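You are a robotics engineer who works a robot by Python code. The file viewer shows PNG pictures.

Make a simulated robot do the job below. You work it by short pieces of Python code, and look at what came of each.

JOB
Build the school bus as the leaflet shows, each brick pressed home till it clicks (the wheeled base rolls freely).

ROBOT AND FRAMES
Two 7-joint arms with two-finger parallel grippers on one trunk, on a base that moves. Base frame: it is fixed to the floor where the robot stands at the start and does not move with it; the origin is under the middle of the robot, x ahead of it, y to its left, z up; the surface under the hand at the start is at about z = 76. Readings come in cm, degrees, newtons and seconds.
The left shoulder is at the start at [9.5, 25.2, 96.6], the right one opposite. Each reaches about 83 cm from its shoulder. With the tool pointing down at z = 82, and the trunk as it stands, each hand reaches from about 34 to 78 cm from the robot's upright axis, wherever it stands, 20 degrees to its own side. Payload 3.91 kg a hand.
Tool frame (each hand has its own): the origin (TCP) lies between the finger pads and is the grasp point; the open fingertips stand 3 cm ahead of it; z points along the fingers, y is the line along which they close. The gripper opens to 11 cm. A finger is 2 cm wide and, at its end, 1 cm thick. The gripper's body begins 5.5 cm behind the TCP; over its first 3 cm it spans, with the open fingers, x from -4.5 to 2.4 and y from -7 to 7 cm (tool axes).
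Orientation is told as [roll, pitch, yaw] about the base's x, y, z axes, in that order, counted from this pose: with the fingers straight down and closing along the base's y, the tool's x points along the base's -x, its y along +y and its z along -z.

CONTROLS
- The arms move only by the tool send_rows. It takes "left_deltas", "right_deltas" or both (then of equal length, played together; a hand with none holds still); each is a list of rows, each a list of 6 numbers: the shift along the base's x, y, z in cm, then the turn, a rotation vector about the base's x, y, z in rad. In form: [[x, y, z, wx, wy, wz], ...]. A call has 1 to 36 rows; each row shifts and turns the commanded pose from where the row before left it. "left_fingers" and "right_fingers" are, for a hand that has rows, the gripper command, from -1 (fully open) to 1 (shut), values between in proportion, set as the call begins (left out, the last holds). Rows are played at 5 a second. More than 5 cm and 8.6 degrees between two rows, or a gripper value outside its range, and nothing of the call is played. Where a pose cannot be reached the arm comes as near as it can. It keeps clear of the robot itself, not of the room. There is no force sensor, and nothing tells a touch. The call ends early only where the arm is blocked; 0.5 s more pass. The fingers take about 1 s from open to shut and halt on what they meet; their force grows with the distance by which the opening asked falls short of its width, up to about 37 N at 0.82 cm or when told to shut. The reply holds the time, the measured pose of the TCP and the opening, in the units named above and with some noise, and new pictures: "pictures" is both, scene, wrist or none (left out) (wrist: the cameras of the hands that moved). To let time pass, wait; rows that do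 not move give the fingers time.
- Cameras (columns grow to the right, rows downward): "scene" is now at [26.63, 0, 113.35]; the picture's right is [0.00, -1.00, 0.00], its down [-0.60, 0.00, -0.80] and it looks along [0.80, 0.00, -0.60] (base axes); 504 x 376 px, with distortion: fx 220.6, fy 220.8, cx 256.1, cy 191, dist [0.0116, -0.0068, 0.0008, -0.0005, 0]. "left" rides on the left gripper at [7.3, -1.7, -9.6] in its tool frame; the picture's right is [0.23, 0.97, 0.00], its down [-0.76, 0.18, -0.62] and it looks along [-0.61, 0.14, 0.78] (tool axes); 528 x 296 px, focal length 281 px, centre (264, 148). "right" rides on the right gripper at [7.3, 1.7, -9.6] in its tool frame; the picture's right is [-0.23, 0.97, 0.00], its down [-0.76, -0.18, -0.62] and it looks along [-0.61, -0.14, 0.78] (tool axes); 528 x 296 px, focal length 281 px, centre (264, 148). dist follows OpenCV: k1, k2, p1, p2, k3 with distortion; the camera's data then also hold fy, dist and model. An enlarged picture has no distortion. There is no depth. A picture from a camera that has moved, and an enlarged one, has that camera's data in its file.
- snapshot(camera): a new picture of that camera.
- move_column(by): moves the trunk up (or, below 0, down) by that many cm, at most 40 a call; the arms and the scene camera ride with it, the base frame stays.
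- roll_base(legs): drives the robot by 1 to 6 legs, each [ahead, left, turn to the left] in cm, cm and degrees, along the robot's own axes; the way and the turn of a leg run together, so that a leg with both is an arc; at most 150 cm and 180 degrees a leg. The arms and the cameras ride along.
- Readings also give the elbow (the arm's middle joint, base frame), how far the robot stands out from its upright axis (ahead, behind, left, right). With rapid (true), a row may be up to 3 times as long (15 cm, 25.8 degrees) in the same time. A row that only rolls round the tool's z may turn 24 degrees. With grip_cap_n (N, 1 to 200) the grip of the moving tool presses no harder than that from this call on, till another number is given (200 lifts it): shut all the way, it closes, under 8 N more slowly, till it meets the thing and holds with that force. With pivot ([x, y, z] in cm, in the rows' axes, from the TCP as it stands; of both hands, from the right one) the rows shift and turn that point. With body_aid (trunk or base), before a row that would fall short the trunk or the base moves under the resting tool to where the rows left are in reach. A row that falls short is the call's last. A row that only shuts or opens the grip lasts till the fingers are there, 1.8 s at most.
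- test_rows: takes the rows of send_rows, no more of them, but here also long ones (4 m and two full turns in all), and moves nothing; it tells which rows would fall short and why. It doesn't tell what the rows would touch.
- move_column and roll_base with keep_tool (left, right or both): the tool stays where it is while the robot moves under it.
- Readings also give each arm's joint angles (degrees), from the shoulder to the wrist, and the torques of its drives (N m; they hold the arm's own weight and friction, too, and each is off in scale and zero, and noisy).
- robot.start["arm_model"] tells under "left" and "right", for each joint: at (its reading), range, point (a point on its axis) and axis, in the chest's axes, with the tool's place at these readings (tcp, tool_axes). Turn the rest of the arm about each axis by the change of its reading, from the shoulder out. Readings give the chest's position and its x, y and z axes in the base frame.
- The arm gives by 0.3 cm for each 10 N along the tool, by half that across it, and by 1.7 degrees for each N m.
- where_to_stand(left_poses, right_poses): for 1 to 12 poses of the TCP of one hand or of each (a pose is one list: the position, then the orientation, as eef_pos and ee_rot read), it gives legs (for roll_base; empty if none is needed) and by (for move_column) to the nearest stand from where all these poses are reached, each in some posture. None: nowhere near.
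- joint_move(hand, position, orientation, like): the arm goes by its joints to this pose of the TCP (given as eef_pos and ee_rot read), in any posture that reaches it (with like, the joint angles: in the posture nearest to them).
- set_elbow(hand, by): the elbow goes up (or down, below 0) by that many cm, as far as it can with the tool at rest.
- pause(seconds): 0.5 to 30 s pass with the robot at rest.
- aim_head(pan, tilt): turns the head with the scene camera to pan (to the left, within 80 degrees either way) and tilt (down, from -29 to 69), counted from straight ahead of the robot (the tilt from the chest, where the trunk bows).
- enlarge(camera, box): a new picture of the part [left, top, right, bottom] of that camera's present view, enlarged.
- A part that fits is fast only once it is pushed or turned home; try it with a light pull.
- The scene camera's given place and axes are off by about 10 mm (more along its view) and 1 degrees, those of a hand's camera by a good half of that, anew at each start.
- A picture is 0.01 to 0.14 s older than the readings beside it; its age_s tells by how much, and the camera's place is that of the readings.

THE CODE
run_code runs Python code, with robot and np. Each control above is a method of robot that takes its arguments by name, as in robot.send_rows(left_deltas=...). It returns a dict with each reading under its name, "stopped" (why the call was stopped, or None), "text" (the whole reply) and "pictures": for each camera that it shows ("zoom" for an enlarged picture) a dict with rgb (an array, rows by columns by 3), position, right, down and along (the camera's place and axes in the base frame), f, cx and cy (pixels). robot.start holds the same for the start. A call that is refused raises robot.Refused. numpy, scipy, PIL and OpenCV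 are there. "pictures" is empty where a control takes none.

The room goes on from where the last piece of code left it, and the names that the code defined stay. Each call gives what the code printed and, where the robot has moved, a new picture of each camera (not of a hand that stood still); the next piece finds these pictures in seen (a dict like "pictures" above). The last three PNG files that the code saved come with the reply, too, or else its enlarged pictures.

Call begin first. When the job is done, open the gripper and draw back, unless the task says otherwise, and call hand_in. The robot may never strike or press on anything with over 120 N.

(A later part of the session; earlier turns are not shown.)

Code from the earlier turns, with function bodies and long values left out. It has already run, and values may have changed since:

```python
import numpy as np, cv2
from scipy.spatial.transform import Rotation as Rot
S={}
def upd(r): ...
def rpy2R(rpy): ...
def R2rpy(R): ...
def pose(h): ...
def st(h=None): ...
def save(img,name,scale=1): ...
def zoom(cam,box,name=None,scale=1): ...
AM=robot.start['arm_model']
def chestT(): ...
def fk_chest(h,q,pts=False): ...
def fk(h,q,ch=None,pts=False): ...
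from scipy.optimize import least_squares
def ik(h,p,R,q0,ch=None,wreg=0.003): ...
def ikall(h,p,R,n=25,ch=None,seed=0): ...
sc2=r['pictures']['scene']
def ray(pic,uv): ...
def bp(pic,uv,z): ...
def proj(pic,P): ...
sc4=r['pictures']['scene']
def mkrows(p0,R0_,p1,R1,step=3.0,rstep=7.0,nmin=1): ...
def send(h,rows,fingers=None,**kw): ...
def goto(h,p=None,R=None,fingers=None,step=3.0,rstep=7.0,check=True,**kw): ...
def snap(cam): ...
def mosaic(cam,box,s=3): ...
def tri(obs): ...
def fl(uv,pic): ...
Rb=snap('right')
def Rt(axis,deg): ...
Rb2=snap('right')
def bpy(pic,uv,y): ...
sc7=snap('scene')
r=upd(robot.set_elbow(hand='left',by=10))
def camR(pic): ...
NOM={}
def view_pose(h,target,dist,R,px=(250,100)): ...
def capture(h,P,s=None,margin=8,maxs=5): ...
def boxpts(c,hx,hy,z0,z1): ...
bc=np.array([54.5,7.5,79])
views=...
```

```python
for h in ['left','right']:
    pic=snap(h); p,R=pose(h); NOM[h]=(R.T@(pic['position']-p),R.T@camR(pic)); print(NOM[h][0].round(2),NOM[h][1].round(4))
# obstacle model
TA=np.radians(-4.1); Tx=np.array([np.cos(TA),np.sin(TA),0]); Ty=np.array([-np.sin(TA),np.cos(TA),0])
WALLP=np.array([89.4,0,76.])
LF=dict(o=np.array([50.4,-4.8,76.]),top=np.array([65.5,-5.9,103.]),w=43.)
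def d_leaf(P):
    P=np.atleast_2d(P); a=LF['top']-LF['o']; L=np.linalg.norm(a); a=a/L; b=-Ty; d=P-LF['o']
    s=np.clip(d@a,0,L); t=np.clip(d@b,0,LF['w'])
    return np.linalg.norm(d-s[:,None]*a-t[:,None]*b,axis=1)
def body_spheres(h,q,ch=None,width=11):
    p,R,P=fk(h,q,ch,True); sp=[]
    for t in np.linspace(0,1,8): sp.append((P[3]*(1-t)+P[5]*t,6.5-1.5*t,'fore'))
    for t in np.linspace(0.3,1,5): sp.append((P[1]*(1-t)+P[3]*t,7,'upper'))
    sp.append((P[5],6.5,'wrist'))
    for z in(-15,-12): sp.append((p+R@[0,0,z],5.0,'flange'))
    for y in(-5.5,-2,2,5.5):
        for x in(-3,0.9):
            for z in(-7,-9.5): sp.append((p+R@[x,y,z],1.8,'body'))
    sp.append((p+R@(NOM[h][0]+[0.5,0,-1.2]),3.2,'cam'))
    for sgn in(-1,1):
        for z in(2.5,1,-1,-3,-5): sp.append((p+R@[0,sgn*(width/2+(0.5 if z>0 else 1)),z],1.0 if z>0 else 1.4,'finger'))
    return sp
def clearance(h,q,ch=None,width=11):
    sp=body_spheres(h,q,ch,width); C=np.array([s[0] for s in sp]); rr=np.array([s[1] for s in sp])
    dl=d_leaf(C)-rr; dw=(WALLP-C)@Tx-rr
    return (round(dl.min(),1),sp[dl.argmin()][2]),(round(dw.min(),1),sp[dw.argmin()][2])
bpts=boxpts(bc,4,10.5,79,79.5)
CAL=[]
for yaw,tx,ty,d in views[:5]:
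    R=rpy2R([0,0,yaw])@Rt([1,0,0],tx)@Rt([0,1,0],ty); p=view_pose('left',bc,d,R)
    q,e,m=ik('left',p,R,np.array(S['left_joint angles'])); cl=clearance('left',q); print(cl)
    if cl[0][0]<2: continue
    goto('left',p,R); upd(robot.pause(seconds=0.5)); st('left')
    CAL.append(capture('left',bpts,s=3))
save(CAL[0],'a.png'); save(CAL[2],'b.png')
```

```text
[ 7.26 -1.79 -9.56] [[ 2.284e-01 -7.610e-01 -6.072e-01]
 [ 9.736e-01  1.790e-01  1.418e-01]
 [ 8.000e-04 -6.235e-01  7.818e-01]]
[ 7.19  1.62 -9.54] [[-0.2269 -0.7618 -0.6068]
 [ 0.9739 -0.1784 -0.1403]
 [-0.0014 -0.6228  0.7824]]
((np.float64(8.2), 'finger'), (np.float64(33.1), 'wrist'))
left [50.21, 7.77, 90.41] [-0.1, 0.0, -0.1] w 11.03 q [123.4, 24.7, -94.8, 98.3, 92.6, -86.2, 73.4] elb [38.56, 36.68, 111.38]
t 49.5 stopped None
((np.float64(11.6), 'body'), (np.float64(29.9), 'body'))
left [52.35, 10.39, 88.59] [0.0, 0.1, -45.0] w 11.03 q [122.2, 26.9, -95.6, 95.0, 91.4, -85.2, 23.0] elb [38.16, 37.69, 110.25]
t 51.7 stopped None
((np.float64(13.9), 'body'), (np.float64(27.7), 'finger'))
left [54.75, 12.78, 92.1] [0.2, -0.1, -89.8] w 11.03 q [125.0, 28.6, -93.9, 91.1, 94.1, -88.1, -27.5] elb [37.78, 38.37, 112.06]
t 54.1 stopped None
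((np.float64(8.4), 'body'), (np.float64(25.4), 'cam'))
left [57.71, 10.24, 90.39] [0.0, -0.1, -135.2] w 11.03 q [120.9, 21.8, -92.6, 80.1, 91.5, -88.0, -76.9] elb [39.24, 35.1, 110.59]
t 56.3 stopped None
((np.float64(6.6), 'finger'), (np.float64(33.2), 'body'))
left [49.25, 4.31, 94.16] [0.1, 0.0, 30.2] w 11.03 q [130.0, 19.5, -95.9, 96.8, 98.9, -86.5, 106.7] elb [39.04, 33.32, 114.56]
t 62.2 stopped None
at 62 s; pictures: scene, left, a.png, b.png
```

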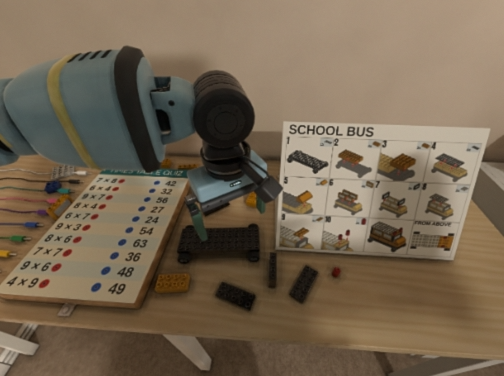

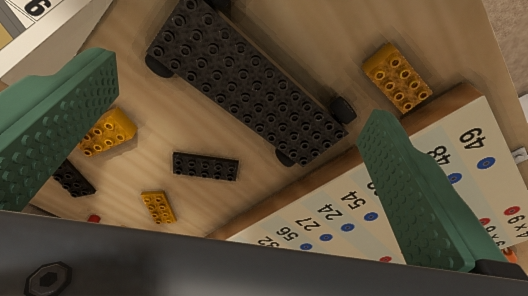

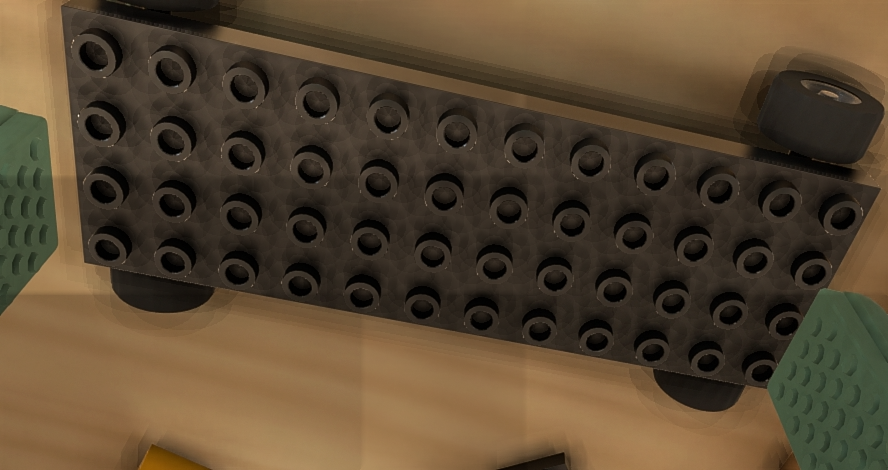

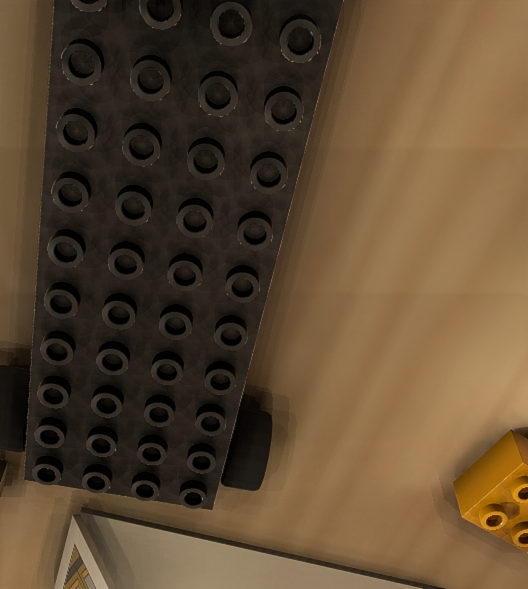

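```python
for yaw,tx,ty,d in [views[i] for i in (9,6,5,7,8)]:
    R=rpy2R([0,0,yaw])@Rt([1,0,0],tx)@Rt([0,1,0],ty); p=view_pose('left',bc,d,R)
    q,e,m=ik('left',p,R,np.array(S['left_joint angles'])); cl=clearance('left',q); print(cl)
    if cl[0][0]<2: continue
    goto('left',p,R); upd(robot.pause(seconds=0.5)); st('left')
    CAL.append(capture('left',bpts,s=3))
for i in range(4):
    r=robot.snapshot(camera='left'); pic=r['pictures']['left']; print(pic['position'],pic['along'],pic['right'],[k for k in r.keys()][:6])
for i in range(5):
    r=upd(robot.pause(seconds=0.5)); pic=snap('left'); print(S['left_eef_pos'],S['left_ee_rot'],pic['position'],pic['along'],S['left_joint torques'])
```

```text
((np.float64(19.1), 'finger'), (np.float64(36.8), 'body'))
left [46.27, 11.92, 99.13] [0.0, 0.1, -30.1] w 11.03 q [133.0, 33.1, -89.6, 108.7, 102.5, -93.6, 45.8] elb [36.07, 40.72, 115.79]
t 64.8 stopped None
((np.float64(13.0), 'finger'), (np.float64(35.0), 'body'))
left [49.65, 12.5, 89.02] [-15.1, -9.7, -17.5] w 11.03 q [119.0, 42.5, -91.2, 110.0, 90.8, -70.7, 48.4] elb [33.89, 45.58, 107.71]
t 66.6 stopped None
((np.float64(4.9), 'wrist'), (np.float64(24.7), 'wrist'))
left [55.08, 7.4, 89.27] [-0.3, 20.1, -59.8] w 11.03 q [124.4, 7.4, -101.6, 68.3, 98.3, -101.5, 0.1] elb [40.66, 26.77, 111.23]
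t 69.1 stopped None
((np.float64(13.6), 'body'), (np.float64(32.8), 'finger'))
left [49.71, 10.23, 96.25] [15.6, 14.5, -86.4] w 11.03 q [134.6, 22.5, -98.7, 107.1, 85.4, -96.5, -5.5] elb [37.97, 35.11, 117.09]
t 71.0 stopped None
((np.float64(6.0), 'finger'), (np.float64(19.9), 'cam'))
left [59.79, 7.92, 92.11] [-0.1, 0.0, -169.8] w 11.03 q [124.7, 16.1, -94.3, 71.8, 95.0, -88.5, -114.4] elb [40.0, 31.57, 112.11]
t 74.2 stopped None
[ 66.6   10.88 101.78] [-0.5711 -0.2457 -0.7833] [ 3.960e-01 -9.183e-01 -7.000e-04] ['stopped', 'text', 'taken', 'pictures']
[ 66.6   10.88 101.78] [-0.5711 -0.2457 -0.7833] [ 3.960e-01 -9.183e-01 -7.000e-04] ['stopped', 'text', 'taken', 'pictures']
[ 66.6   10.88 101.78] [-0.5711 -0.2457 -0.7833] [ 3.960e-01 -9.183e-01 -7.000e-04] ['stopped', 'text', 'taken', 'pictures']
[ 66.6   10.88 101.78] [-0.5711 -0.2457 -0.7833] [ 3.960e-01 -9.183e-01 -7.000e-04] ['stopped', 'text', 'taken', 'pictures']
[59.79, 7.93, 92.13] [0.0, 0.1, -169.8] [ 66.6   10.89 101.8 ] [-0.5707 -0.246  -0.7834] [22.02, -0.46, 7.18, -1.03, 0.02, 0.05, 0.01]
[59.79, 7.93, 92.12] [0.0, 0.1, -169.8] [ 66.6   10.89 101.79] [-0.5707 -0.2461 -0.7834] [21.88, -0.15, 7.24, -1.21, 0.0, 0.01, -0.02]
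[59.79, 7.93, 92.12] [0.0, 0.0, -169.8] [ 66.6   10.89 101.79] [-0.5708 -0.2461 -0.7834] [22.03, -0.34, 7.4, -0.78, 0.07, -0.04, 0.06]
[59.79, 7.93, 92.12] [0.0, 0.0, -169.8] [ 66.6   10.89 101.79] [-0.5708 -0.2461 -0.7834] [21.85, 0.31, 7.2, -0.85, 0.01, -0.05, 0.0]
[59.79, 7.93, 92.12] [0.0, 0.0, -169.8] [ 66.6   10.89 101.79] [-0.5708 -0.2461 -0.7834] [22.05, 0.07, 7.65, -0.81, -0.02, -0.02, 0.01]
at 77 s; pictures: scene, left, 166_zoom.png, 167_zoom.png, 168_zoom.png
```

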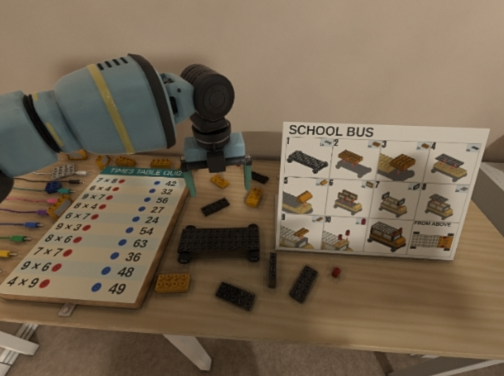

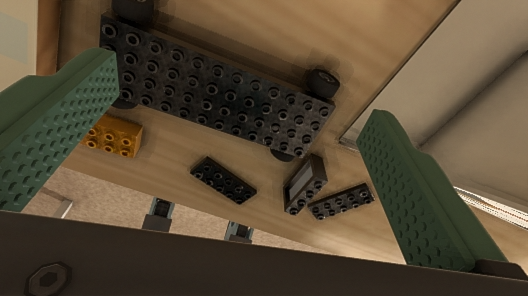

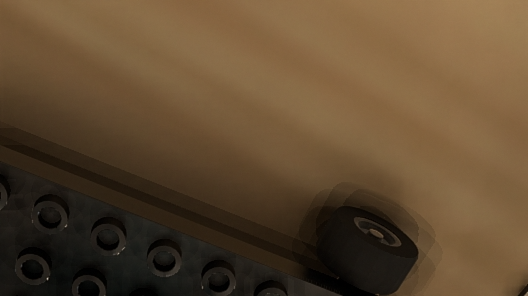

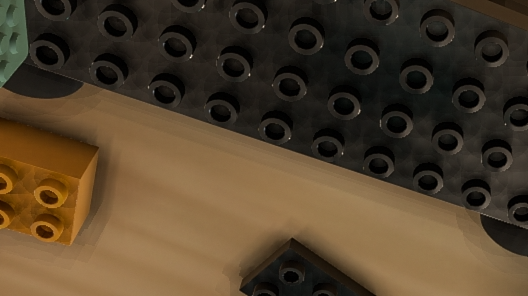

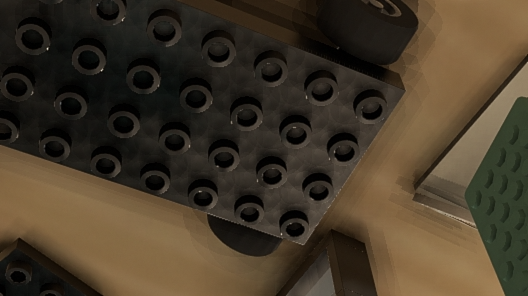

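```python
from scipy import ndimage as ndi
for m in CAL: print((m['tR'].T@(m['position']-m['tp'])).round(2), np.degrees(Rot.from_matrix(m['tR'].T@camR(m)@NOM['left'][1].T).as_rotvec()).round(2))
def ortho(pic,o,ex,ey,x0,x1,y0,y1,res=0.02,img=None):
    xs=np.arange(x0,x1,res); ys=np.arange(y0,y1,res); X,Y=np.meshgrid(xs,ys)
    P=np.array(o)+X.reshape(-1,1)*np.array(ex)+Y.reshape(-1,1)*np.array(ey)
    uv=proj(pic,P)-0.5
    img=pic['rgb'] if img is None else img
    return cv2.remap(img,uv[:,0].reshape(X.shape).astype(np.float32),uv[:,1].reshape(X.shape).astype(np.float32),cv2.INTER_CUBIC,borderMode=cv2.BORDER_CONSTANT),xs,ys
def gam(a,g=0.6): return (255*(np.clip(a,0,255)/255.)**g).astype(np.uint8)
m=CAL[0]
print(bp(m,[(97,52),(843,216),(107,246)],79).round(2))
m=CAL[2]
print(bp(m,[(45,472),(193,494)],79).round(2))
print(tri([(CAL[0],(97,52)),(CAL[2],(45,472))]),tri([(CAL[0],(107,246)),(CAL[2],(193,494))]))
```

```text
[ 7.31 -1.6  -9.52] [-0.13  0.04  0.06]
[ 7.21 -1.56 -9.46] [0.02 0.01 0.07]
[ 7.18 -1.67 -9.54] [ 0.03 -0.05  0.1 ]
[ 7.32 -1.81 -9.65] [-0.01 -0.06  0.07]
[ 7.43 -1.55 -9.53] [0.05 0.01 0.29]
[ 7.14 -1.7  -9.58] [-0.    0.09  0.19]
[ 7.34 -1.58 -9.62] [ 0.07  0.19 -0.03]
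[ 7.3  -1.89 -9.52] [-0.19  0.16  0.02]
[ 7.08 -1.85 -9.52] [-0.03 -0.01  0.02]
[ 7.23 -1.72 -9.67] [-0.07  0.13  0.07]
[[50.78 -1.62 79.  ]
 [50.65 17.68 79.  ]
 [56.05 -1.65 79.  ]]
[[50.   -0.7  79.  ]
 [55.27 -0.53 79.  ]]
(array([50.31628974, -1.1725611 , 79.07985071]), [array([ 17.4, -14.7]), array([ 7.6, 12.9])]) (array([55.63458577, -1.276386  , 78.84012484]), [array([ 15.4, -13.2]), array([ 6.3, 13.4])])
at 77 s; pictures: none, as the robot has not moved
```

```python
PIT=1.6
def logI(pic):
    if '_L' not in pic:
        pic['_L']=np.log(pic['rgb'].astype(np.float32).mean(2)+12)
    return pic['_L']
def ringmap(L,res,ri,ro,n=32,clip=None):
    g=ndi.gaussian_filter(L,0.025/res); gy,gx=np.gradient(g); gx/=res; gy/=res
    mag=np.hypot(gx,gy); k=np.percentile(mag,80)+1e-6 if clip is None else clip
    w=1/np.sqrt(mag**2+k**2); gx=gx*w; gy=gy*w
    N=int(np.ceil(ro/res))+2; kx=np.zeros((2*N+1,)*2,np.float32); ky=kx.copy()
    Y,X=np.mgrid[-N:N+1,-N:N+1]*res; r=np.hypot(X,Y)+1e-9
    wi=np.exp(-0.5*((r-ri)/(0.6*res))**2); wo=np.exp(-0.5*((r-ro)/(0.6*res))**2); wi/=wi.sum(); wo/=wo.sum()
    K=(wi-wo)/2
    return cv2.filter2D(gx.astype(np.float32),-1,(K*X/r).astype(np.float32))+cv2.filter2D(gy.astype(np.float32),-1,(K*Y/r).astype(np.float32))
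outs=[]
for m in CAL:
    o,xs,ys=ortho(m,[0,0,79],[1,0,0],[0,1,0],47,59,-5,21,0.03)
    L,_,_=ortho(m,[0,0,79],[1,0,0],[0,1,0],47,59,-5,21,0.03,img=logI(m))
    best=max(((np.sort(ringmap(L,0.03,ri,ro).ravel())[-200:].mean(),ri,ro) for ri in (0.28,0.31,0.34,0.37) for ro in (0.46,0.49,0.52,0.55)))
    print(best)
    M=ringmap(L,0.03,best[1],best[2]); pk=(M==ndi.maximum_filter(M,25))&(M>0.3)
    o=gam(o).copy()
    for y,x in zip(*np.nonzero(pk)): cv2.circle(o,(int(x),int(y)),3,(255,0,0),-1)
    outs.append(o)
save(np.hstack(outs[:5]),'a.png',0.8); save(np.hstack(outs[5:]),'b.png',0.8)
```

```text
(np.float32(0.7351338), 0.34, 0.52)
(np.float32(0.75432295), 0.34, 0.52)
(np.float32(0.8233092), 0.34, 0.52)
(np.float32(0.77410483), 0.34, 0.52)
(np.float32(0.78694427), 0.31, 0.49)
(np.float32(0.8213729), 0.31, 0.49)
(np.float32(0.78843415), 0.34, 0.52)
(np.float32(0.78700745), 0.34, 0.52)
(np.float32(0.7555362), 0.34, 0.49)
(np.float32(0.783651), 0.31, 0.52)
at 77 s; pictures: a.png, b.png
```

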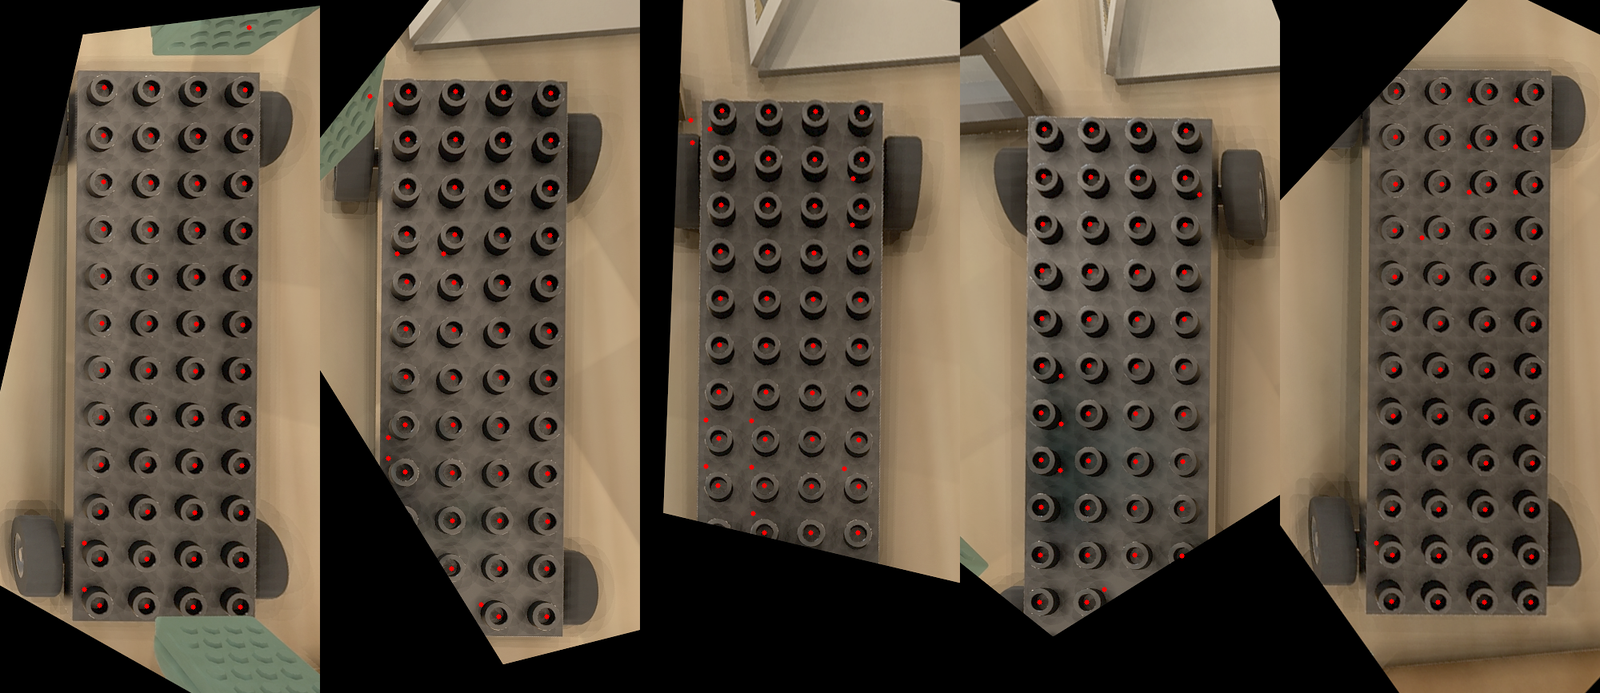

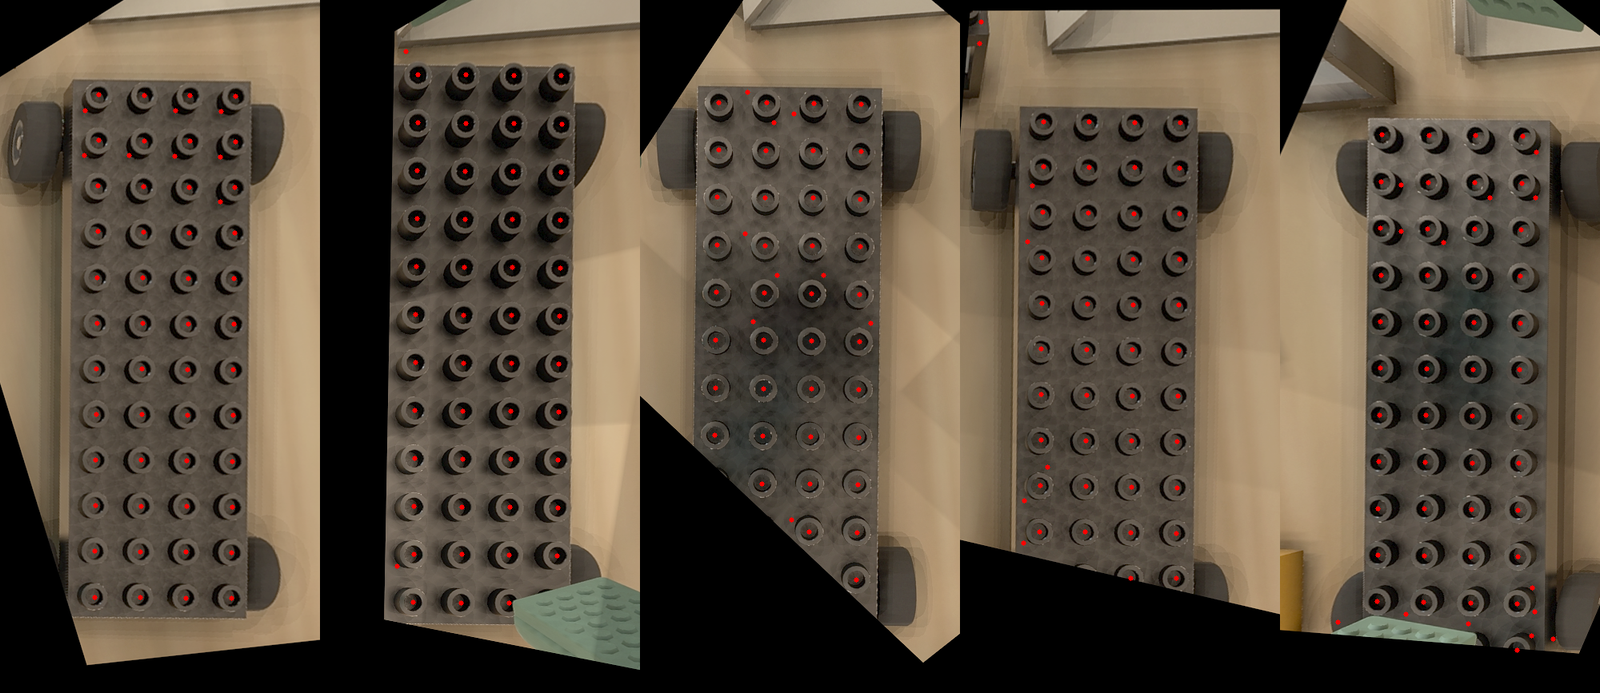

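```python
def subpix(M,y,x):
    a=M[y-1:y+2,x-1:x+2]
    if a.shape!=(3,3): return float(x),float(y)
    dx=(a[1,0]-a[1,2])/(2*(a[1,0]-2*a[1,1]+a[1,2])-1e-12); dy=(a[0,1]-a[2,1])/(2*(a[0,1]-2*a[1,1]+a[2,1])-1e-12)
    return x+np.clip(dx,-1,1),y+np.clip(dy,-1,1)
OBS=[]
for m in CAL:
    res=0.02
    L,xs,ys=ortho(m,[0,0,79],[1,0,0],[0,1,0],47,59,-5,21,res,img=logI(m))
    M=ringmap(L,res,0.33,0.51); pk=(M==ndi.maximum_filter(M,45))&(M>0.5)
    P=np.array([subpix(M,y,x) for y,x in zip(*np.nonzero(pk))])*res+[47,-5]
    top=P[P[:,1]<P[:,1].min()+0.5]; o=top[top[:,0].argmax()]
    ij=np.round((P-o)/1.76).astype(int); A=np.c_[ij,np.ones(len(ij))]
    for it in range(3):
        c=np.linalg.lstsq(A,P,rcond=None)[0]
    e=np.linalg.norm(A@c-P,axis=1); ok=e<0.2
    ij[:,0]+=3
    uv=proj(m,np.c_[P,np.full(len(P),79.)])
    OBS.append((ij[ok],(uv[ok]-[m['cx'],m['cy']])/m['f'])); print(len(P),ok.sum(),ij.min(0),ij.max(0),e[ok].max().round(3))
def camcorr(C,Rc,x):
    return C+Rc@x[:3], Rc@Rot.from_rotvec(x[3:6]).as_matrix()
def ba(src,usef=False):
    def f(x,ret=False):
        out=[]
        for m,(ij,n) in zip(CAL,OBS):
            if src=='cam': C,Rc=m['position'],camR(m)
            else: C,Rc=m['tp']+m['tR']@np.array([7.3,-1.7,-9.6]),m['tR']@NOM['left'][1]
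            C,Rc=camcorr(C,Rc,x)
            Rb_=Rot.from_rotvec([x[11],x[12],x[9]]).as_matrix()
            P=x[6:9]+(np.c_[(ij-[1.5,5.5])*x[10],np.zeros(len(ij))])@Rb_.T
            c=(P-C)@Rc; out.append((c[:,:2]/c[:,2:]*(1+(x[13] if usef else 0))-n)*c[:,2:])
        if ret: return out
        return np.r_[np.concatenate(out).ravel(),x[13]*1e-3]
    s=least_squares(f,np.r_[np.zeros(6),53,8.5,80,0,1.6,0,0,0])
    print(src,s.x[:3].round(3),np.degrees(s.x[3:6]).round(3),s.x[6:9].round(3),np.degrees(s.x[[9,11,12]]).round(2),'pitch',s.x[10].round(4),'f',s.x[13].round(4),'rms',np.sqrt((s.fun**2).mean()).round(4))
    print([(o.mean(0).round(3).tolist(),o.std(0).mean().round(3).item()) for o in f(s.x,True)])
    return s.x
xa=ba('cam'); xb=ba('eef'); xc=ba('cam',True)
```

```text
48 48 [0 0] [ 3 11] 0.011
43 43 [0 0] [ 3 11] 0.026
39 39 [0 0] [3 9] 0.025
41 41 [0 0] [ 3 10] 0.022
48 48 [0 0] [ 3 11] 0.015
48 48 [0 0] [ 3 11] 0.014
46 46 [1 0] [ 4 11] 0.017
38 38 [0 0] [ 3 10] 0.024
41 41 [0 0] [ 3 10] 0.017
44 44 [0 0] [ 3 10] 0.018
cam [-0.05  -0.809  8.044] [ 0.789 -0.022  2.731] [53.738  8.384 78.99 ] [-2.13  0.67  4.8 ] pitch 1.2084 f 0.0 rms 0.2686
[([-0.052, -0.279], 0.081), ([-0.212, -0.227], 0.191), ([-0.093, -0.104], 0.05), ([0.146, -0.065], 0.07), ([0.082, -0.161], 0.11), ([-0.074, -0.024], 0.243), ([0.278, 0.813], 0.1), ([-0.106, -0.042], 0.148), ([0.025, 0.08], 0.125), ([-0.021, -0.008], 0.059)]
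eef [ 0.194 -0.813  7.774] [ 0.293 -0.501  1.91 ] [53.809  8.373 79.166] [-1.49  0.15  4.24] pitch 1.2217 f 0.0 rms 0.2696
[([0.009, -0.245], 0.073), ([-0.127, -0.113], 0.151), ([-0.056, -0.01], 0.038), ([0.044, -0.097], 0.086), ([0.093, -0.293], 0.101), ([-0.078, 0.017], 0.245), ([0.304, 0.818], 0.102), ([-0.219, -0.148], 0.149), ([-0.005, 0.136], 0.132), ([-0.02, -0.075], 0.041)]
cam [-0.036 -0.797  8.059] [0.524 0.106 2.482] [53.71   8.404 79.013] [-1.91  0.56  4.79] pitch 1.2414 f -0.031 rms 0.2684
[([-0.056, -0.277], 0.085), ([-0.201, -0.234], 0.193), ([-0.088, -0.104], 0.046), ([0.136, -0.061], 0.072), ([0.072, -0.162], 0.113), ([-0.073, -0.024], 0.244), ([0.28, 0.813], 0.101), ([-0.109, -0.044], 0.148), ([0.026, 0.077], 0.124), ([-0.013, -0.001], 0.057)]
at 77 s; pictures: none, as the robot has not moved
```

```python
OBS=[(ij-ij.min(0),n) for ij,n in OBS]
xa=ba('cam'); xb=ba('eef'); xc=ba('cam',True)
```

```text
cam [0.468 0.187 2.347] [0.451 0.421 0.156] [53.553  8.721 79.483] [0.61 0.37 0.2 ] pitch 1.5756 f 0.0 rms 0.0618
[([-0.045, -0.04], 0.015), ([-0.085, -0.073], 0.019), ([-0.047, -0.032], 0.01), ([0.144, 0.006], 0.018), ([0.027, 0.076], 0.017), ([-0.034, -0.06], 0.007), ([0.048, 0.052], 0.016), ([0.003, 0.045], 0.011), ([0.082, 0.005], 0.013), ([-0.081, 0.023], 0.018)]
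eef [0.75  0.141 2.026] [-0.034 -0.035 -0.533] [53.621  8.714 79.658] [ 1.16 -0.09 -0.01] pitch 1.5929 f 0.0 rms 0.0522
[([0.017, -0.001], 0.008), ([0.002, 0.044], 0.026), ([-0.013, 0.062], 0.011), ([0.045, -0.029], 0.019), ([0.04, -0.052], 0.007), ([-0.044, -0.018], 0.006), ([0.071, 0.049], 0.019), ([-0.101, -0.066], 0.01), ([0.045, 0.059], 0.008), ([-0.077, -0.042], 0.023)]
cam [0.498 0.222 2.302] [ 0.157  0.548 -0.024] [53.513  8.756 79.527] [0.76 0.27 0.25] pitch 1.6281 f -0.0348 rms 0.06
[([-0.054, -0.039], 0.019), ([-0.07, -0.081], 0.021), ([-0.04, -0.033], 0.014), ([0.13, 0.009], 0.022), ([0.012, 0.072], 0.023), ([-0.03, -0.058], 0.009), ([0.053, 0.051], 0.017), ([-0.0, 0.04], 0.009), ([0.083, 0.004], 0.014), ([-0.072, 0.035], 0.02)]
at 77 s; pictures: none, as the robot has not moved
```

```python
NOM['left']=(np.mean([m['tR'].T@(m['position']-m['tp']) for m in CAL],0), Rot.from_matrix([m['tR'].T@camR(m) for m in CAL]).mean().as_matrix())
def toolpose(m,w=0.5):
    h=m['cam']; Rc=camR(m)@NOM[h][1].T; pc=m['position']-Rc@NOM[h][0]
    R=Rot.from_matrix([Rc,m['tR']]).mean([1-w,w]).as_matrix()
    return pc*(1-w)+m['tp']*w,R
def ba2(w):
    TP=[toolpose(m,w) for m in CAL]
    def f(x,ret=False):
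        out=[]
        for (p,R),(ij,n) in zip(TP,OBS):
            C,Rc=camcorr(p+R@NOM['left'][0],R@NOM['left'][1],x)
            P=x[6:9]+(np.c_[(ij-[1.5,5.5])*1.6,np.zeros(len(ij))])@Rot.from_rotvec([0,0,x[9]]).as_matrix().T
            c=(P-C)@Rc; out.append((c[:,:2]/c[:,2:]-n)*c[:,2:])
        return out if ret else np.concatenate(out).ravel()
    s=least_squares(f,np.r_[np.zeros(6),53,8.5,80,0])
    print(w,s.x[:3].round(3),np.degrees(s.x[3:6]).round(3),s.x[6:9].round(3),np.degrees(s.x[9]).round(2),'rms',np.sqrt((s.fun**2).mean()).round(4))
    return s.x
for w in (0,0.25,0.5,0.75,1): x=ba2(w)
x=ba2(0.5)
HE={'left':camcorr(NOM['left'][0],NOM['left'][1],x)}; print(HE)
def cal(m,frame='world',w=0.5):
    o={k:v for k,v in m.items() if k not in('dist',)}; h=m['cam']; logI(m); o['_L']=m['_L']
    p,R=toolpose(m,w) if frame=='world' else (np.zeros(3),np.eye(3))
    Rc=R@HE[h][1]; o['position']=p+R@HE[h][0]; o['right'],o['down'],o['along']=Rc.T; o['P'],o['R']=p,R
    return o
RI,RO=0.30,0.465
def grid(nu,nv): return np.array([[(i-(nu-1)/2)*PIT,(j-(nv-1)/2)*PIT,0] for i in range(nu) for j in range(nv)])
def detect(pic,c,R,studs,search=0.5,res=0.015,thr=0.42):
    lo=studs.min(0)-search-0.8; hi=studs.max(0)+search+0.8
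    L,xs,ys=ortho(pic,c+R[:,2]*studs[0,2],R[:,0],R[:,1],lo[0],hi[0],lo[1],hi[1],res,img=logI(pic))
    M=ringmap(L,res,RI,RO); n=int(search/res)
    ix=np.round((studs[:,0]-lo[0])/res).astype(int); iy=np.round((studs[:,1]-lo[1])/res).astype(int)
    Mm=ndi.maximum_filter(M,7)
    acc=sum(np.clip(Mm[y-n:y+n+1,x-n:x+n+1],0,None)**2 for x,y in zip(ix,iy)); dy,dx=np.array(np.unravel_index(acc.argmax(),acc.shape))-n
    k=int(0.16/res); idx=[];P=[];sc=[]
    for i,(x,y) in enumerate(zip(ix+dx,iy+dy)):
        a=M[y-k:y+k+1,x-k:x+k+1]; yy,xx=np.unravel_index(a.argmax(),a.shape)
        if a.max()>thr and 0<yy<2*k and 0<xx<2*k:
            sx,sy=subpix(M,y-k+yy,x-k+xx); idx.append(i); P.append([lo[0]+sx*res,lo[1]+sy*res,studs[i,2]]); sc.append(a.max())
    if not idx: return np.array([],int),np.zeros((0,2)),np.array([])
    uv=proj(pic,c+np.array(P)@R.T); H,W=pic['rgb'].shape[:2]
    mg=0.45*pic['f']/np.linalg.norm(c-pic['position'])
    ok=(uv[:,0]>mg)&(uv[:,0]<W-mg)&(uv[:,1]>mg)&(uv[:,1]<H-mg)
    return np.array(idx)[ok],uv[ok],np.array(sc)[ok]
def fitpose(pics,c,R,studs,dof='xyzY',search=0.6,iters=3,thr=0.42,prior=None):
    if isinstance(pics,dict): pics=[pics]
    c=np.array(c,float); sel=[i for i,k in enumerate('xyzRPY') if k in dof]
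    for it in range(iters):
        det=[detect(p,c,R,studs,search if it==0 else 0.25,thr=thr) for p in pics]
        if sum(len(d[0]) for d in det)<1: return c,R,dict(n=0,rms=9,det=det)
        def ap(x):
            y=np.zeros(6); y[sel]=x; return c+R@y[:3],R@Rot.from_rotvec(y[3:]).as_matrix()
        def f(x):
            cc,RR=ap(x); out=[((proj(p,cc+studs[d[0]]@RR.T)-d[1])/p['f']*np.linalg.norm(cc-p['position'])).ravel() for p,d in zip(pics,det) if len(d[0])]
            return np.r_[np.concatenate(out),x*1e-3]
        s=least_squares(f,np.zeros(len(sel)),loss='soft_l1',f_scale=0.015); c,R=ap(s.x)
    n=sum(len(d[0]) for d in det)
    return c,R,dict(n=n,rms=round(float(np.sqrt((s.fun[:2*n]**2).mean())),4),det=det)
def Rz(d): return Rt([0,0,1],d)
def yawof(R): return np.degrees(np.arctan2(R[1,0],R[0,0]))
G_BASE=grid(12,4)
for m in CAL:
    c,R,i=fitpose(cal(m),x[6:9],Rz(90+np.degrees(x[9])),G_BASE,'xyzRPY'); print(c.round(3),Rot.from_matrix(R).as_euler('xyz',degrees=True).round(2),i['n'],i['rms'])
BASE_c,BASE_R=x[6:9].copy(),Rz(90+np.degrees(x[9]))
```

```text
0 [0.509 0.254 1.972] [ 0.456  0.468 -0.215] [53.532  8.741 79.499] 0.93 rms 0.0632
0.25 [0.574 0.231 1.945] [ 0.328  0.339 -0.284] [53.554  8.736 79.54 ] 0.95 rms 0.0514
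0.5 [0.638 0.208 1.919] [ 0.199  0.213 -0.354] [53.576  8.73  79.581] 0.98 rms 0.0445
0.75 [0.702 0.184 1.893] [ 0.068  0.088 -0.427] [53.598  8.725 79.622] 1.01 rms 0.0449
1 [0.765 0.159 1.867] [-0.064 -0.035 -0.501] [53.62   8.72  79.663] 1.05 rms 0.0524
0.5 [0.638 0.208 1.919] [ 0.199  0.213 -0.354] [53.576  8.73  79.581] 0.98 rms 0.0445
{'left': (array([ 6.07613467, -0.76424371, -8.1888565 ]), array([[ 0.23390838, -0.76252018, -0.60319967],
       [ 0.97225812,  0.18409042,  0.14430821],
       [ 0.00100536, -0.62022068,  0.78442673]]))}
[53.594  8.752 79.58 ] [4.400e-01 7.000e-02 9.097e+01] 48 0.0035
[53.583  8.779 79.663] [ 0.42 -0.21 90.95] 43 0.0045
[53.602  8.762 79.604] [ 0.12 -0.26 90.99] 38 0.0046
[53.495  8.775 79.602] [-0.17 -0.19 90.96] 41 0.0047
[53.565  8.682 79.637] [ 0.32  0.24 90.97] 48 0.0046
[53.649  8.742 79.548] [ 0.38 -0.15 91.03] 48 0.0028
[53.483  8.706 79.641] [3.900e-01 3.000e-02 9.082e+01] 47 0.0043
[53.616  8.751 79.604] [ 0.42 -0.34 91.04] 38 0.0056
[53.529  8.73  79.503] [ 7.000e-02 -2.300e-01  9.103e+01] 41 0.0049
[53.577  8.652 79.55 ] [-0.35 -0.13 91.02] 44 0.0051
at 77 s; pictures: none, as the robot has not moved
```

```python
def draw(pic,segs=(),pts=(),g=0.7,col=(0,255,255),scale=1,img=None):
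    a=gam(pic['rgb'],g).copy() if img is None else img
    if scale!=1 and img is None: a=cv2.resize(a,None,fx=scale,fy=scale,interpolation=cv2.INTER_CUBIC)
    for s in segs:
        uv=(proj(pic,np.array(s))*scale-0.5)
        cv2.polylines(a,[np.round(uv*16).astype(np.int32)],False,col,1,cv2.LINE_AA,4)
    if len(pts):
        for uv in proj(pic,np.array(pts))*scale-0.5: cv2.circle(a,tuple(np.round(uv*16).astype(int)),24,(255,0,0),-1,cv2.LINE_AA,4)
    return a
def boxsegs(c,R,lo,hi):
    (x0,y0,z0),(x1,y1,z1)=lo,hi; S_=[]
    for z in (z0,z1): S_.append([[x0,y0,z],[x1,y0,z],[x1,y1,z],[x0,y1,z],[x0,y0,z]])
    for x in(x0,x1):
        for y in(y0,y1): S_.append([[x,y,z0],[x,y,z1]])
    return [np.array(c)+np.array(s)@R.T for s in S_]
def cap(h,box=(0,0,528,296),s=2):
    m=mosaic(h,box,s); m['tp'],m['tR']=pose(h); return m
m=cap('left'); t=cal(m,'tool'); I3=np.eye(3)
segs=boxsegs([0,0,0],I3,(-1,5.51,-1),(1,6.5,3))+boxsegs([0,0,0],I3,(-1,-6.5,-1),(1,-5.51,3))
save(draw(t,segs),'a.png')
r=upd(robot.send_rows(left_deltas=[[0,0,0,0,0,0]],left_fingers=0.4)); st('left'); w=S['left_grip_width']/2
m=cap('left',(140,20,404,200),3); t=cal(m,'tool')
segs=boxsegs([0,0,0],I3,(-1,w,-1),(1,w+1,3))+boxsegs([0,0,0],I3,(-1,-w-1,-1),(1,-w,3))
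save(draw(t,segs),'b.png')
```

```text
left [59.79, 7.93, 92.12] [0.0, 0.0, -169.8] w 3.32 q [124.7, 16.1, -94.3, 71.8, 95.0, -88.5, -114.3] elb [40.0, 31.57, 112.11]
t 77.7 stopped None
at 78 s; pictures: scene, left, a.png, b.png
```

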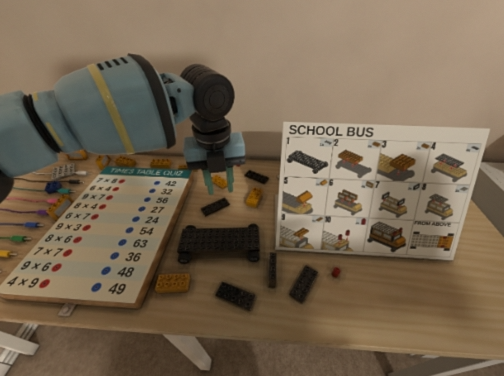

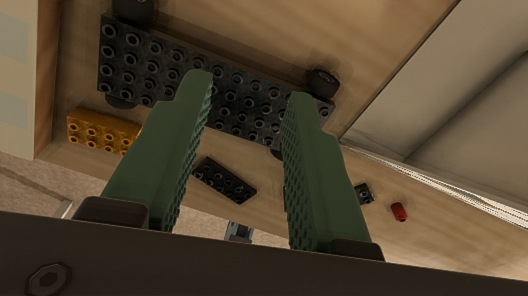

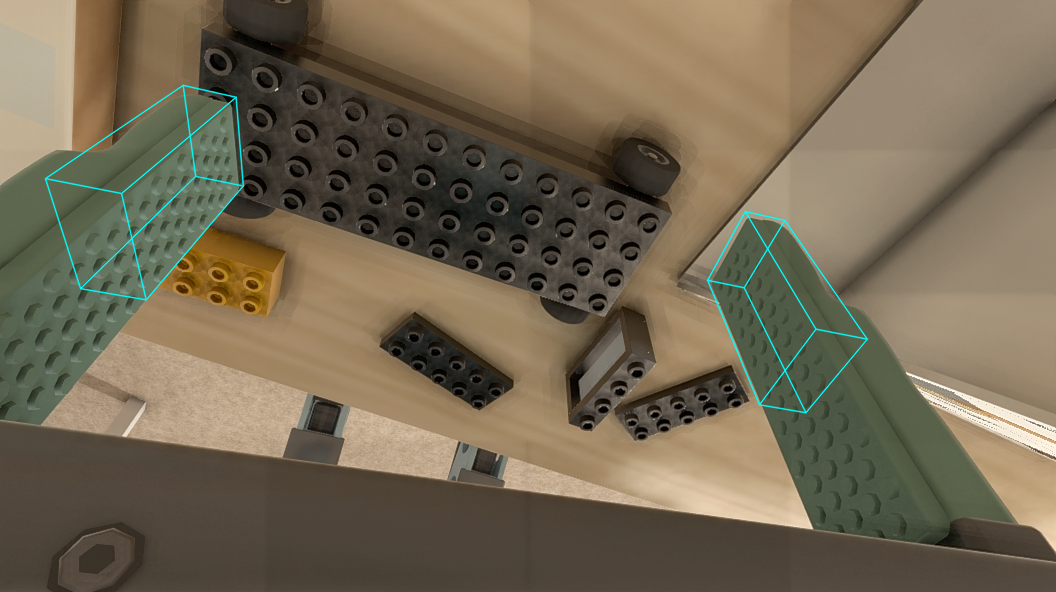

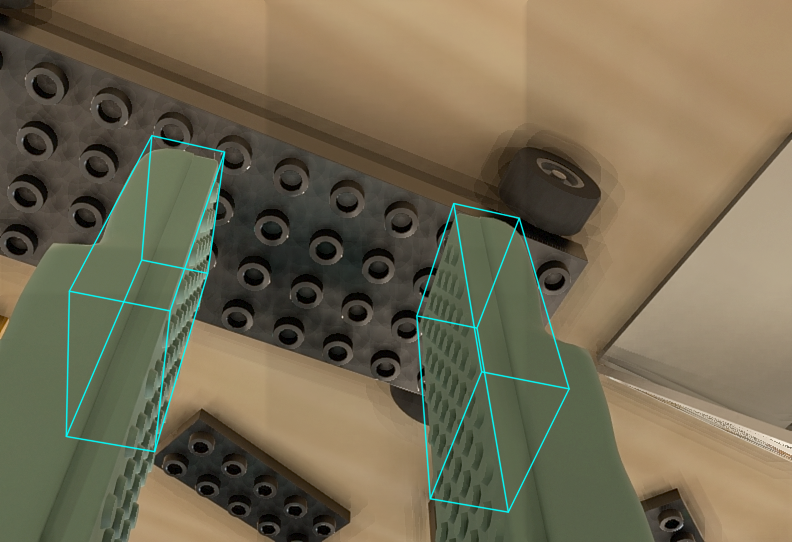

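```python
R=rpy2R([0,0,0]); 
goto('left',[54,10,92],[0,0,-85],fingers=-1); goto('left',[50.5,8.5,88],R); upd(robot.pause(seconds=0.5))
def truetool():
    m=cap('left',(176,50,352,148),3); t=cal(m,'tool'); p,R=toolpose(m)
    c,Rb,i=fitpose(t,R.T@(BASE_c-p),R.T@BASE_R,G_BASE,'xyzRPY',search=0.5,iters=2)
    Rtool=BASE_R@Rb.T; ptool=BASE_c-Rtool@c
    return ptool,R2rpy(Rtool),m['tp'],toolpose(m,0)[0],fk('left',S['left_joint angles'])[0],c
cum=np.zeros(3); ref=None
for d in [(0,0,0),(0.05,0,0),(0.05,0,0),(0,0.05,0),(0,-0.1,0),(0,0,-0.5),(0,0,-1),(0,0,-2),(0.3,0,0),(0,0.3,0),(-0.4,-0.25,3.5)]:
    send('left',[list(d)+[0,0,0]]); upd(robot.pause(seconds=0.5)); cum+=d
    o=truetool()
    if ref is None: ref=o
    print(cum.round(2),'vis',(o[0]-ref[0]-cum).round(3),o[1].round(2),'c',(R@(ref[5]-o[5])-cum).round(3),'eef',(o[2]-ref[2]-cum).round(2),'cam',(o[3]-ref[3]-cum).round(2),'fk',(o[4]-ref[4]-cum).round(2))
print(ref)
```

```text
[0. 0. 0.] vis [0. 0. 0.] [ 0.4  -0.57 -0.17] c [0. 0. 0.] eef [0. 0. 0.] cam [0. 0. 0.] fk [0. 0. 0.]
[0.05 0.   0.  ] vis [ 0.035  0.003 -0.008] [ 0.38 -0.66 -0.21] c [ 0.048 -0.001 -0.004] eef [-0.11 -0.03  0.02] cam [ 0.19 -0.1  -0.11] fk [ 0.1  -0.01  0.01]
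[0.1 0.  0. ] vis [-0.012  0.005 -0.005] [ 0.37 -0.64 -0.21] c [-0.002 -0.    -0.003] eef [-0.16 -0.03  0.02] cam [ 0.13 -0.1  -0.11] fk [ 0.04 -0.01  0.01]
[0.1  0.05 0.  ] vis [-0.003  0.067  0.004] [ 0.35 -0.57 -0.21] c [-0.004  0.058  0.002] eef [-0.02  0.12 -0.01] cam [-0.02  0.07 -0.04] fk [0.04 0.06 0.01]
[ 0.1  -0.05  0.  ] vis [-0.012  0.051 -0.014] [ 0.38 -0.66 -0.22] c [ 0.     0.046 -0.011] eef [-0.11 -0.    0.06] cam [ 0.11  0.08 -0.07] fk [0.04 0.04 0.01]
[ 0.1  -0.05 -0.5 ] vis [-0.007  0.039 -0.007] [ 0.45 -0.57 -0.18] c [-0.012  0.043 -0.007] eef [-0.1   0.11  0.07] cam [ 0.09 -0.05 -0.09] fk [-0.02  0.    0.01]
[ 0.1  -0.05 -1.5 ] vis [ 0.011  0.006 -0.054] [ 0.36 -0.56 -0.21] c [-0.006 -0.011 -0.055] eef [-0.05 -0.12 -0.08] cam [ 0.02 -0.09 -0.16] fk [-0.02 -0.07 -0.04]
[ 0.1  -0.05 -3.5 ] vis [ 0.05  -0.006 -0.027] [ 0.3  -0.37 -0.21] c [-0.001 -0.04  -0.039] eef [ 0.01 -0.03 -0.06] cam [ 0.1  -0.08  0.02] fk [0.08 0.06 0.08]
[ 0.4  -0.05 -3.5 ] vis [ 0.037 -0.016 -0.044] [ 0.41 -0.48 -0.19] c [-0.006 -0.039 -0.052] eef [ 0.05  0.04 -0.04] cam [ 0.03 -0.2  -0.12] fk [0.06 0.05 0.08]
[ 0.4   0.25 -3.5 ] vis [ 0.035 -0.004 -0.022] [ 0.28 -0.32 -0.23] c [-0.022 -0.039 -0.04 ] eef [0.06 0.05 0.08] cam [ 0.13 -0.06 -0.27] fk [0.06 0.06 0.08]
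[0. 0. 0.] vis [-0.14   0.072 -0.029] [ 0.35 -0.5  -0.21] c [-0.151  0.062 -0.032] eef [-0.16  0.07  0.02] cam [-0.17 -0.04 -0.26] fk [-0.05  0.2   0.09]
(array([50.27991108,  8.45367729, 87.88305058]), array([ 0.39736896, -0.5724548 , -0.1744767 ]), array([50.43,  8.46, 87.92]), array([50.32165273,  8.47596996, 88.03653533]), array([50.29500587,  8.47305252, 87.9463197 ]), array([-3.2118614 ,  0.22888968,  8.33609458]))
at 95 s; pictures: scene, left, 230_zoom.png, 233_zoom.png, 236_zoom.png
```

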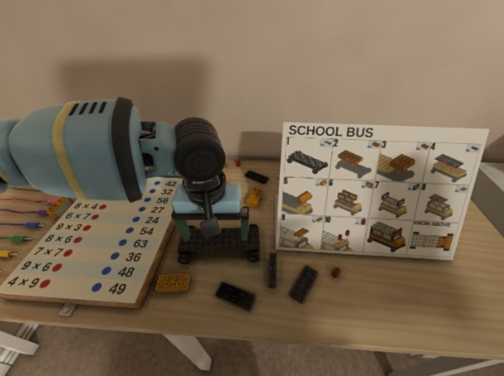

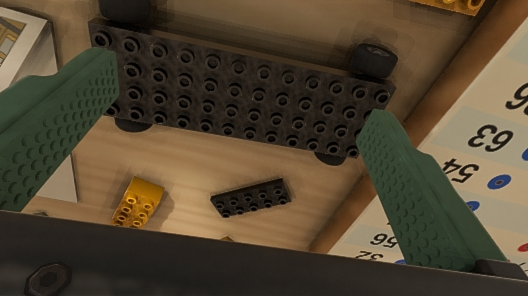

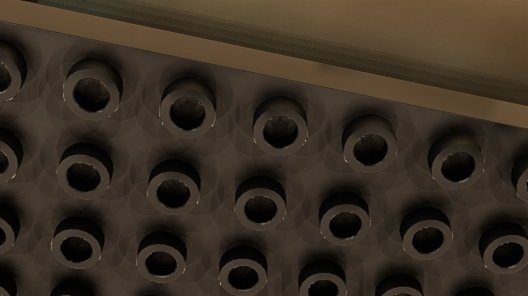

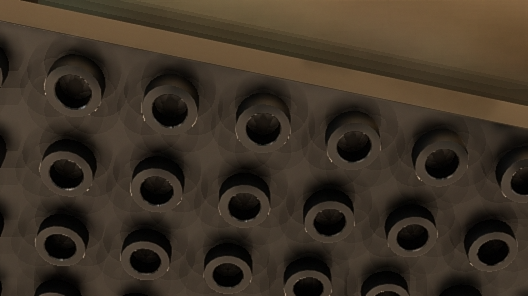

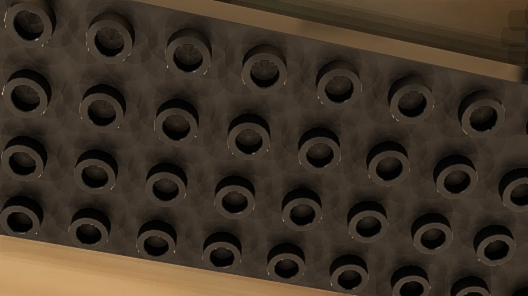

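```python
def look(h,target,dist,R,half=(4,4),zr=(76,79),px=(250,110),s=None,minclear=1.5,**kw):
    R=rpy2R(R) if np.ndim(R)==1 else R
    d=HE[h][1]@np.array([(px[0]-264)/281.2,(px[1]-148)/281.2,1]); d/=np.linalg.norm(d)
    p=np.array(target,float)-R@(d*dist+HE[h][0])
    sgoto(h,p,R,minclear=minclear,**kw); upd(robot.pause(seconds=0.5))
    return shot(h,boxpts(target,half[0],half[1],*zr),s)
def shot(h,P,s=None,maxs=5,margin=6):
    p,R=pose(h); Rc=R@HE[h][1]
    v=dict(position=p+R@HE[h][0],right=Rc[:,0],down=Rc[:,1],along=Rc[:,2],f=281.2,cx=264,cy=148)
    uv=proj(v,P); lo=np.maximum(uv.min(0)-margin,0); hi=np.minimum(uv.max(0)+margin,[528,250])
    if s is None: s=float(np.clip(1.9*min(528/(hi[0]-lo[0]),296/(hi[1]-lo[1])),2,maxs))
    m=mosaic(h,np.r_[lo,hi],s); m['tp'],m['tR']=pose(h)
    return m
def pathcheck(h,p,R,n=5):
    p0,R0_=pose(h); q=np.array(S[h+'_joint angles'],float); rv=Rot.from_matrix(R@R0_.T).as_rotvec(); worst=[(99,''),(99,'')]
    for t in np.linspace(0,1,n+1)[1:]:
        q=ik_near(h,p0+(np.array(p)-p0)*t,Rot.from_rotvec(rv*t).as_matrix()@R0_,q)
        cl=clearance(h,q,width=S[h+'_grip_width']); worst=[min(a,b) for a,b in zip(worst,cl)]
    return [(float(a),b) for a,b in worst],q
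def ik_near(h,p,R,q0,ch=None):
    rng=np.array(AM[h]['range']); q0=np.array(q0,float)
    def f(q):
        pp,RR=fk(h,q,ch); return np.r_[pp-p,Rot.from_matrix(RR@R.T).as_rotvec()*30,0.002*(q-q0)]
    return least_squares(f,np.clip(q0,rng[:,0]+.5,rng[:,1]-.5),bounds=(rng[:,0],rng[:,1]),max_nfev=25).x
def sgoto(h,p=None,R=None,minclear=1.5,**kw):
    p0,R0_=pose(h); p=p0 if p is None else np.array(p,float); R=R0_ if R is None else (rpy2R(R) if np.ndim(R)==1 else R)
    w,q=pathcheck(h,p,R)
    if min(w[0][0],w[1][0])<minclear: print('CLEARANCE',w,p.round(1)); raise RuntimeError('too close')
    return goto(h,p,R,**kw)
print(bp(sc2,(147,198),78.5))
y1=np.array([42.8,18.5,78.])
YV=[]
for R,d in ((rpy2R([0,0,-10]),19),(rpy2R([0,0,-100]),19),(rpy2R([0,0,-190])@Rt([0,1,0],-15),23)):
    if len(YV)==2: sgoto('left',[50,19,92],[0,0,-150])
    YV.append(cal(look('left',y1,d,R,half=(3,4.5),s=5))); st('left')
for m,n in zip(YV,'abc'): save(gam(m['rgb'],0.8),n+'.png')
```

```text
[42.82063823 17.92723352 78.5       ]
left [39.44, 18.36, 86.24] [-0.3, -0.2, -9.9] w 11.0 q [127.9, 47.2, -107.1, 128.9, 86.8, -77.5, 71.4] elb [31.57, 47.51, 111.95]
t 97.3 stopped None
left [42.72, 22.4, 86.04] [0.4, 0.2, -100.2] w 11.0 q [126.8, 51.9, -107.2, 122.9, 86.8, -77.8, -29.3] elb [29.8, 49.42, 111.5]
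t 100.7 stopped None
left [51.19, 17.94, 87.85] [0.2, -14.9, 170.4] w 11.0 q [124.9, 32.6, -102.6, 89.7, 105.1, -90.3, -134.3] elb [36.65, 40.83, 111.29]
t 105.0 stopped None
at 105 s; pictures: scene, left, a.png, b.png, c.png
```

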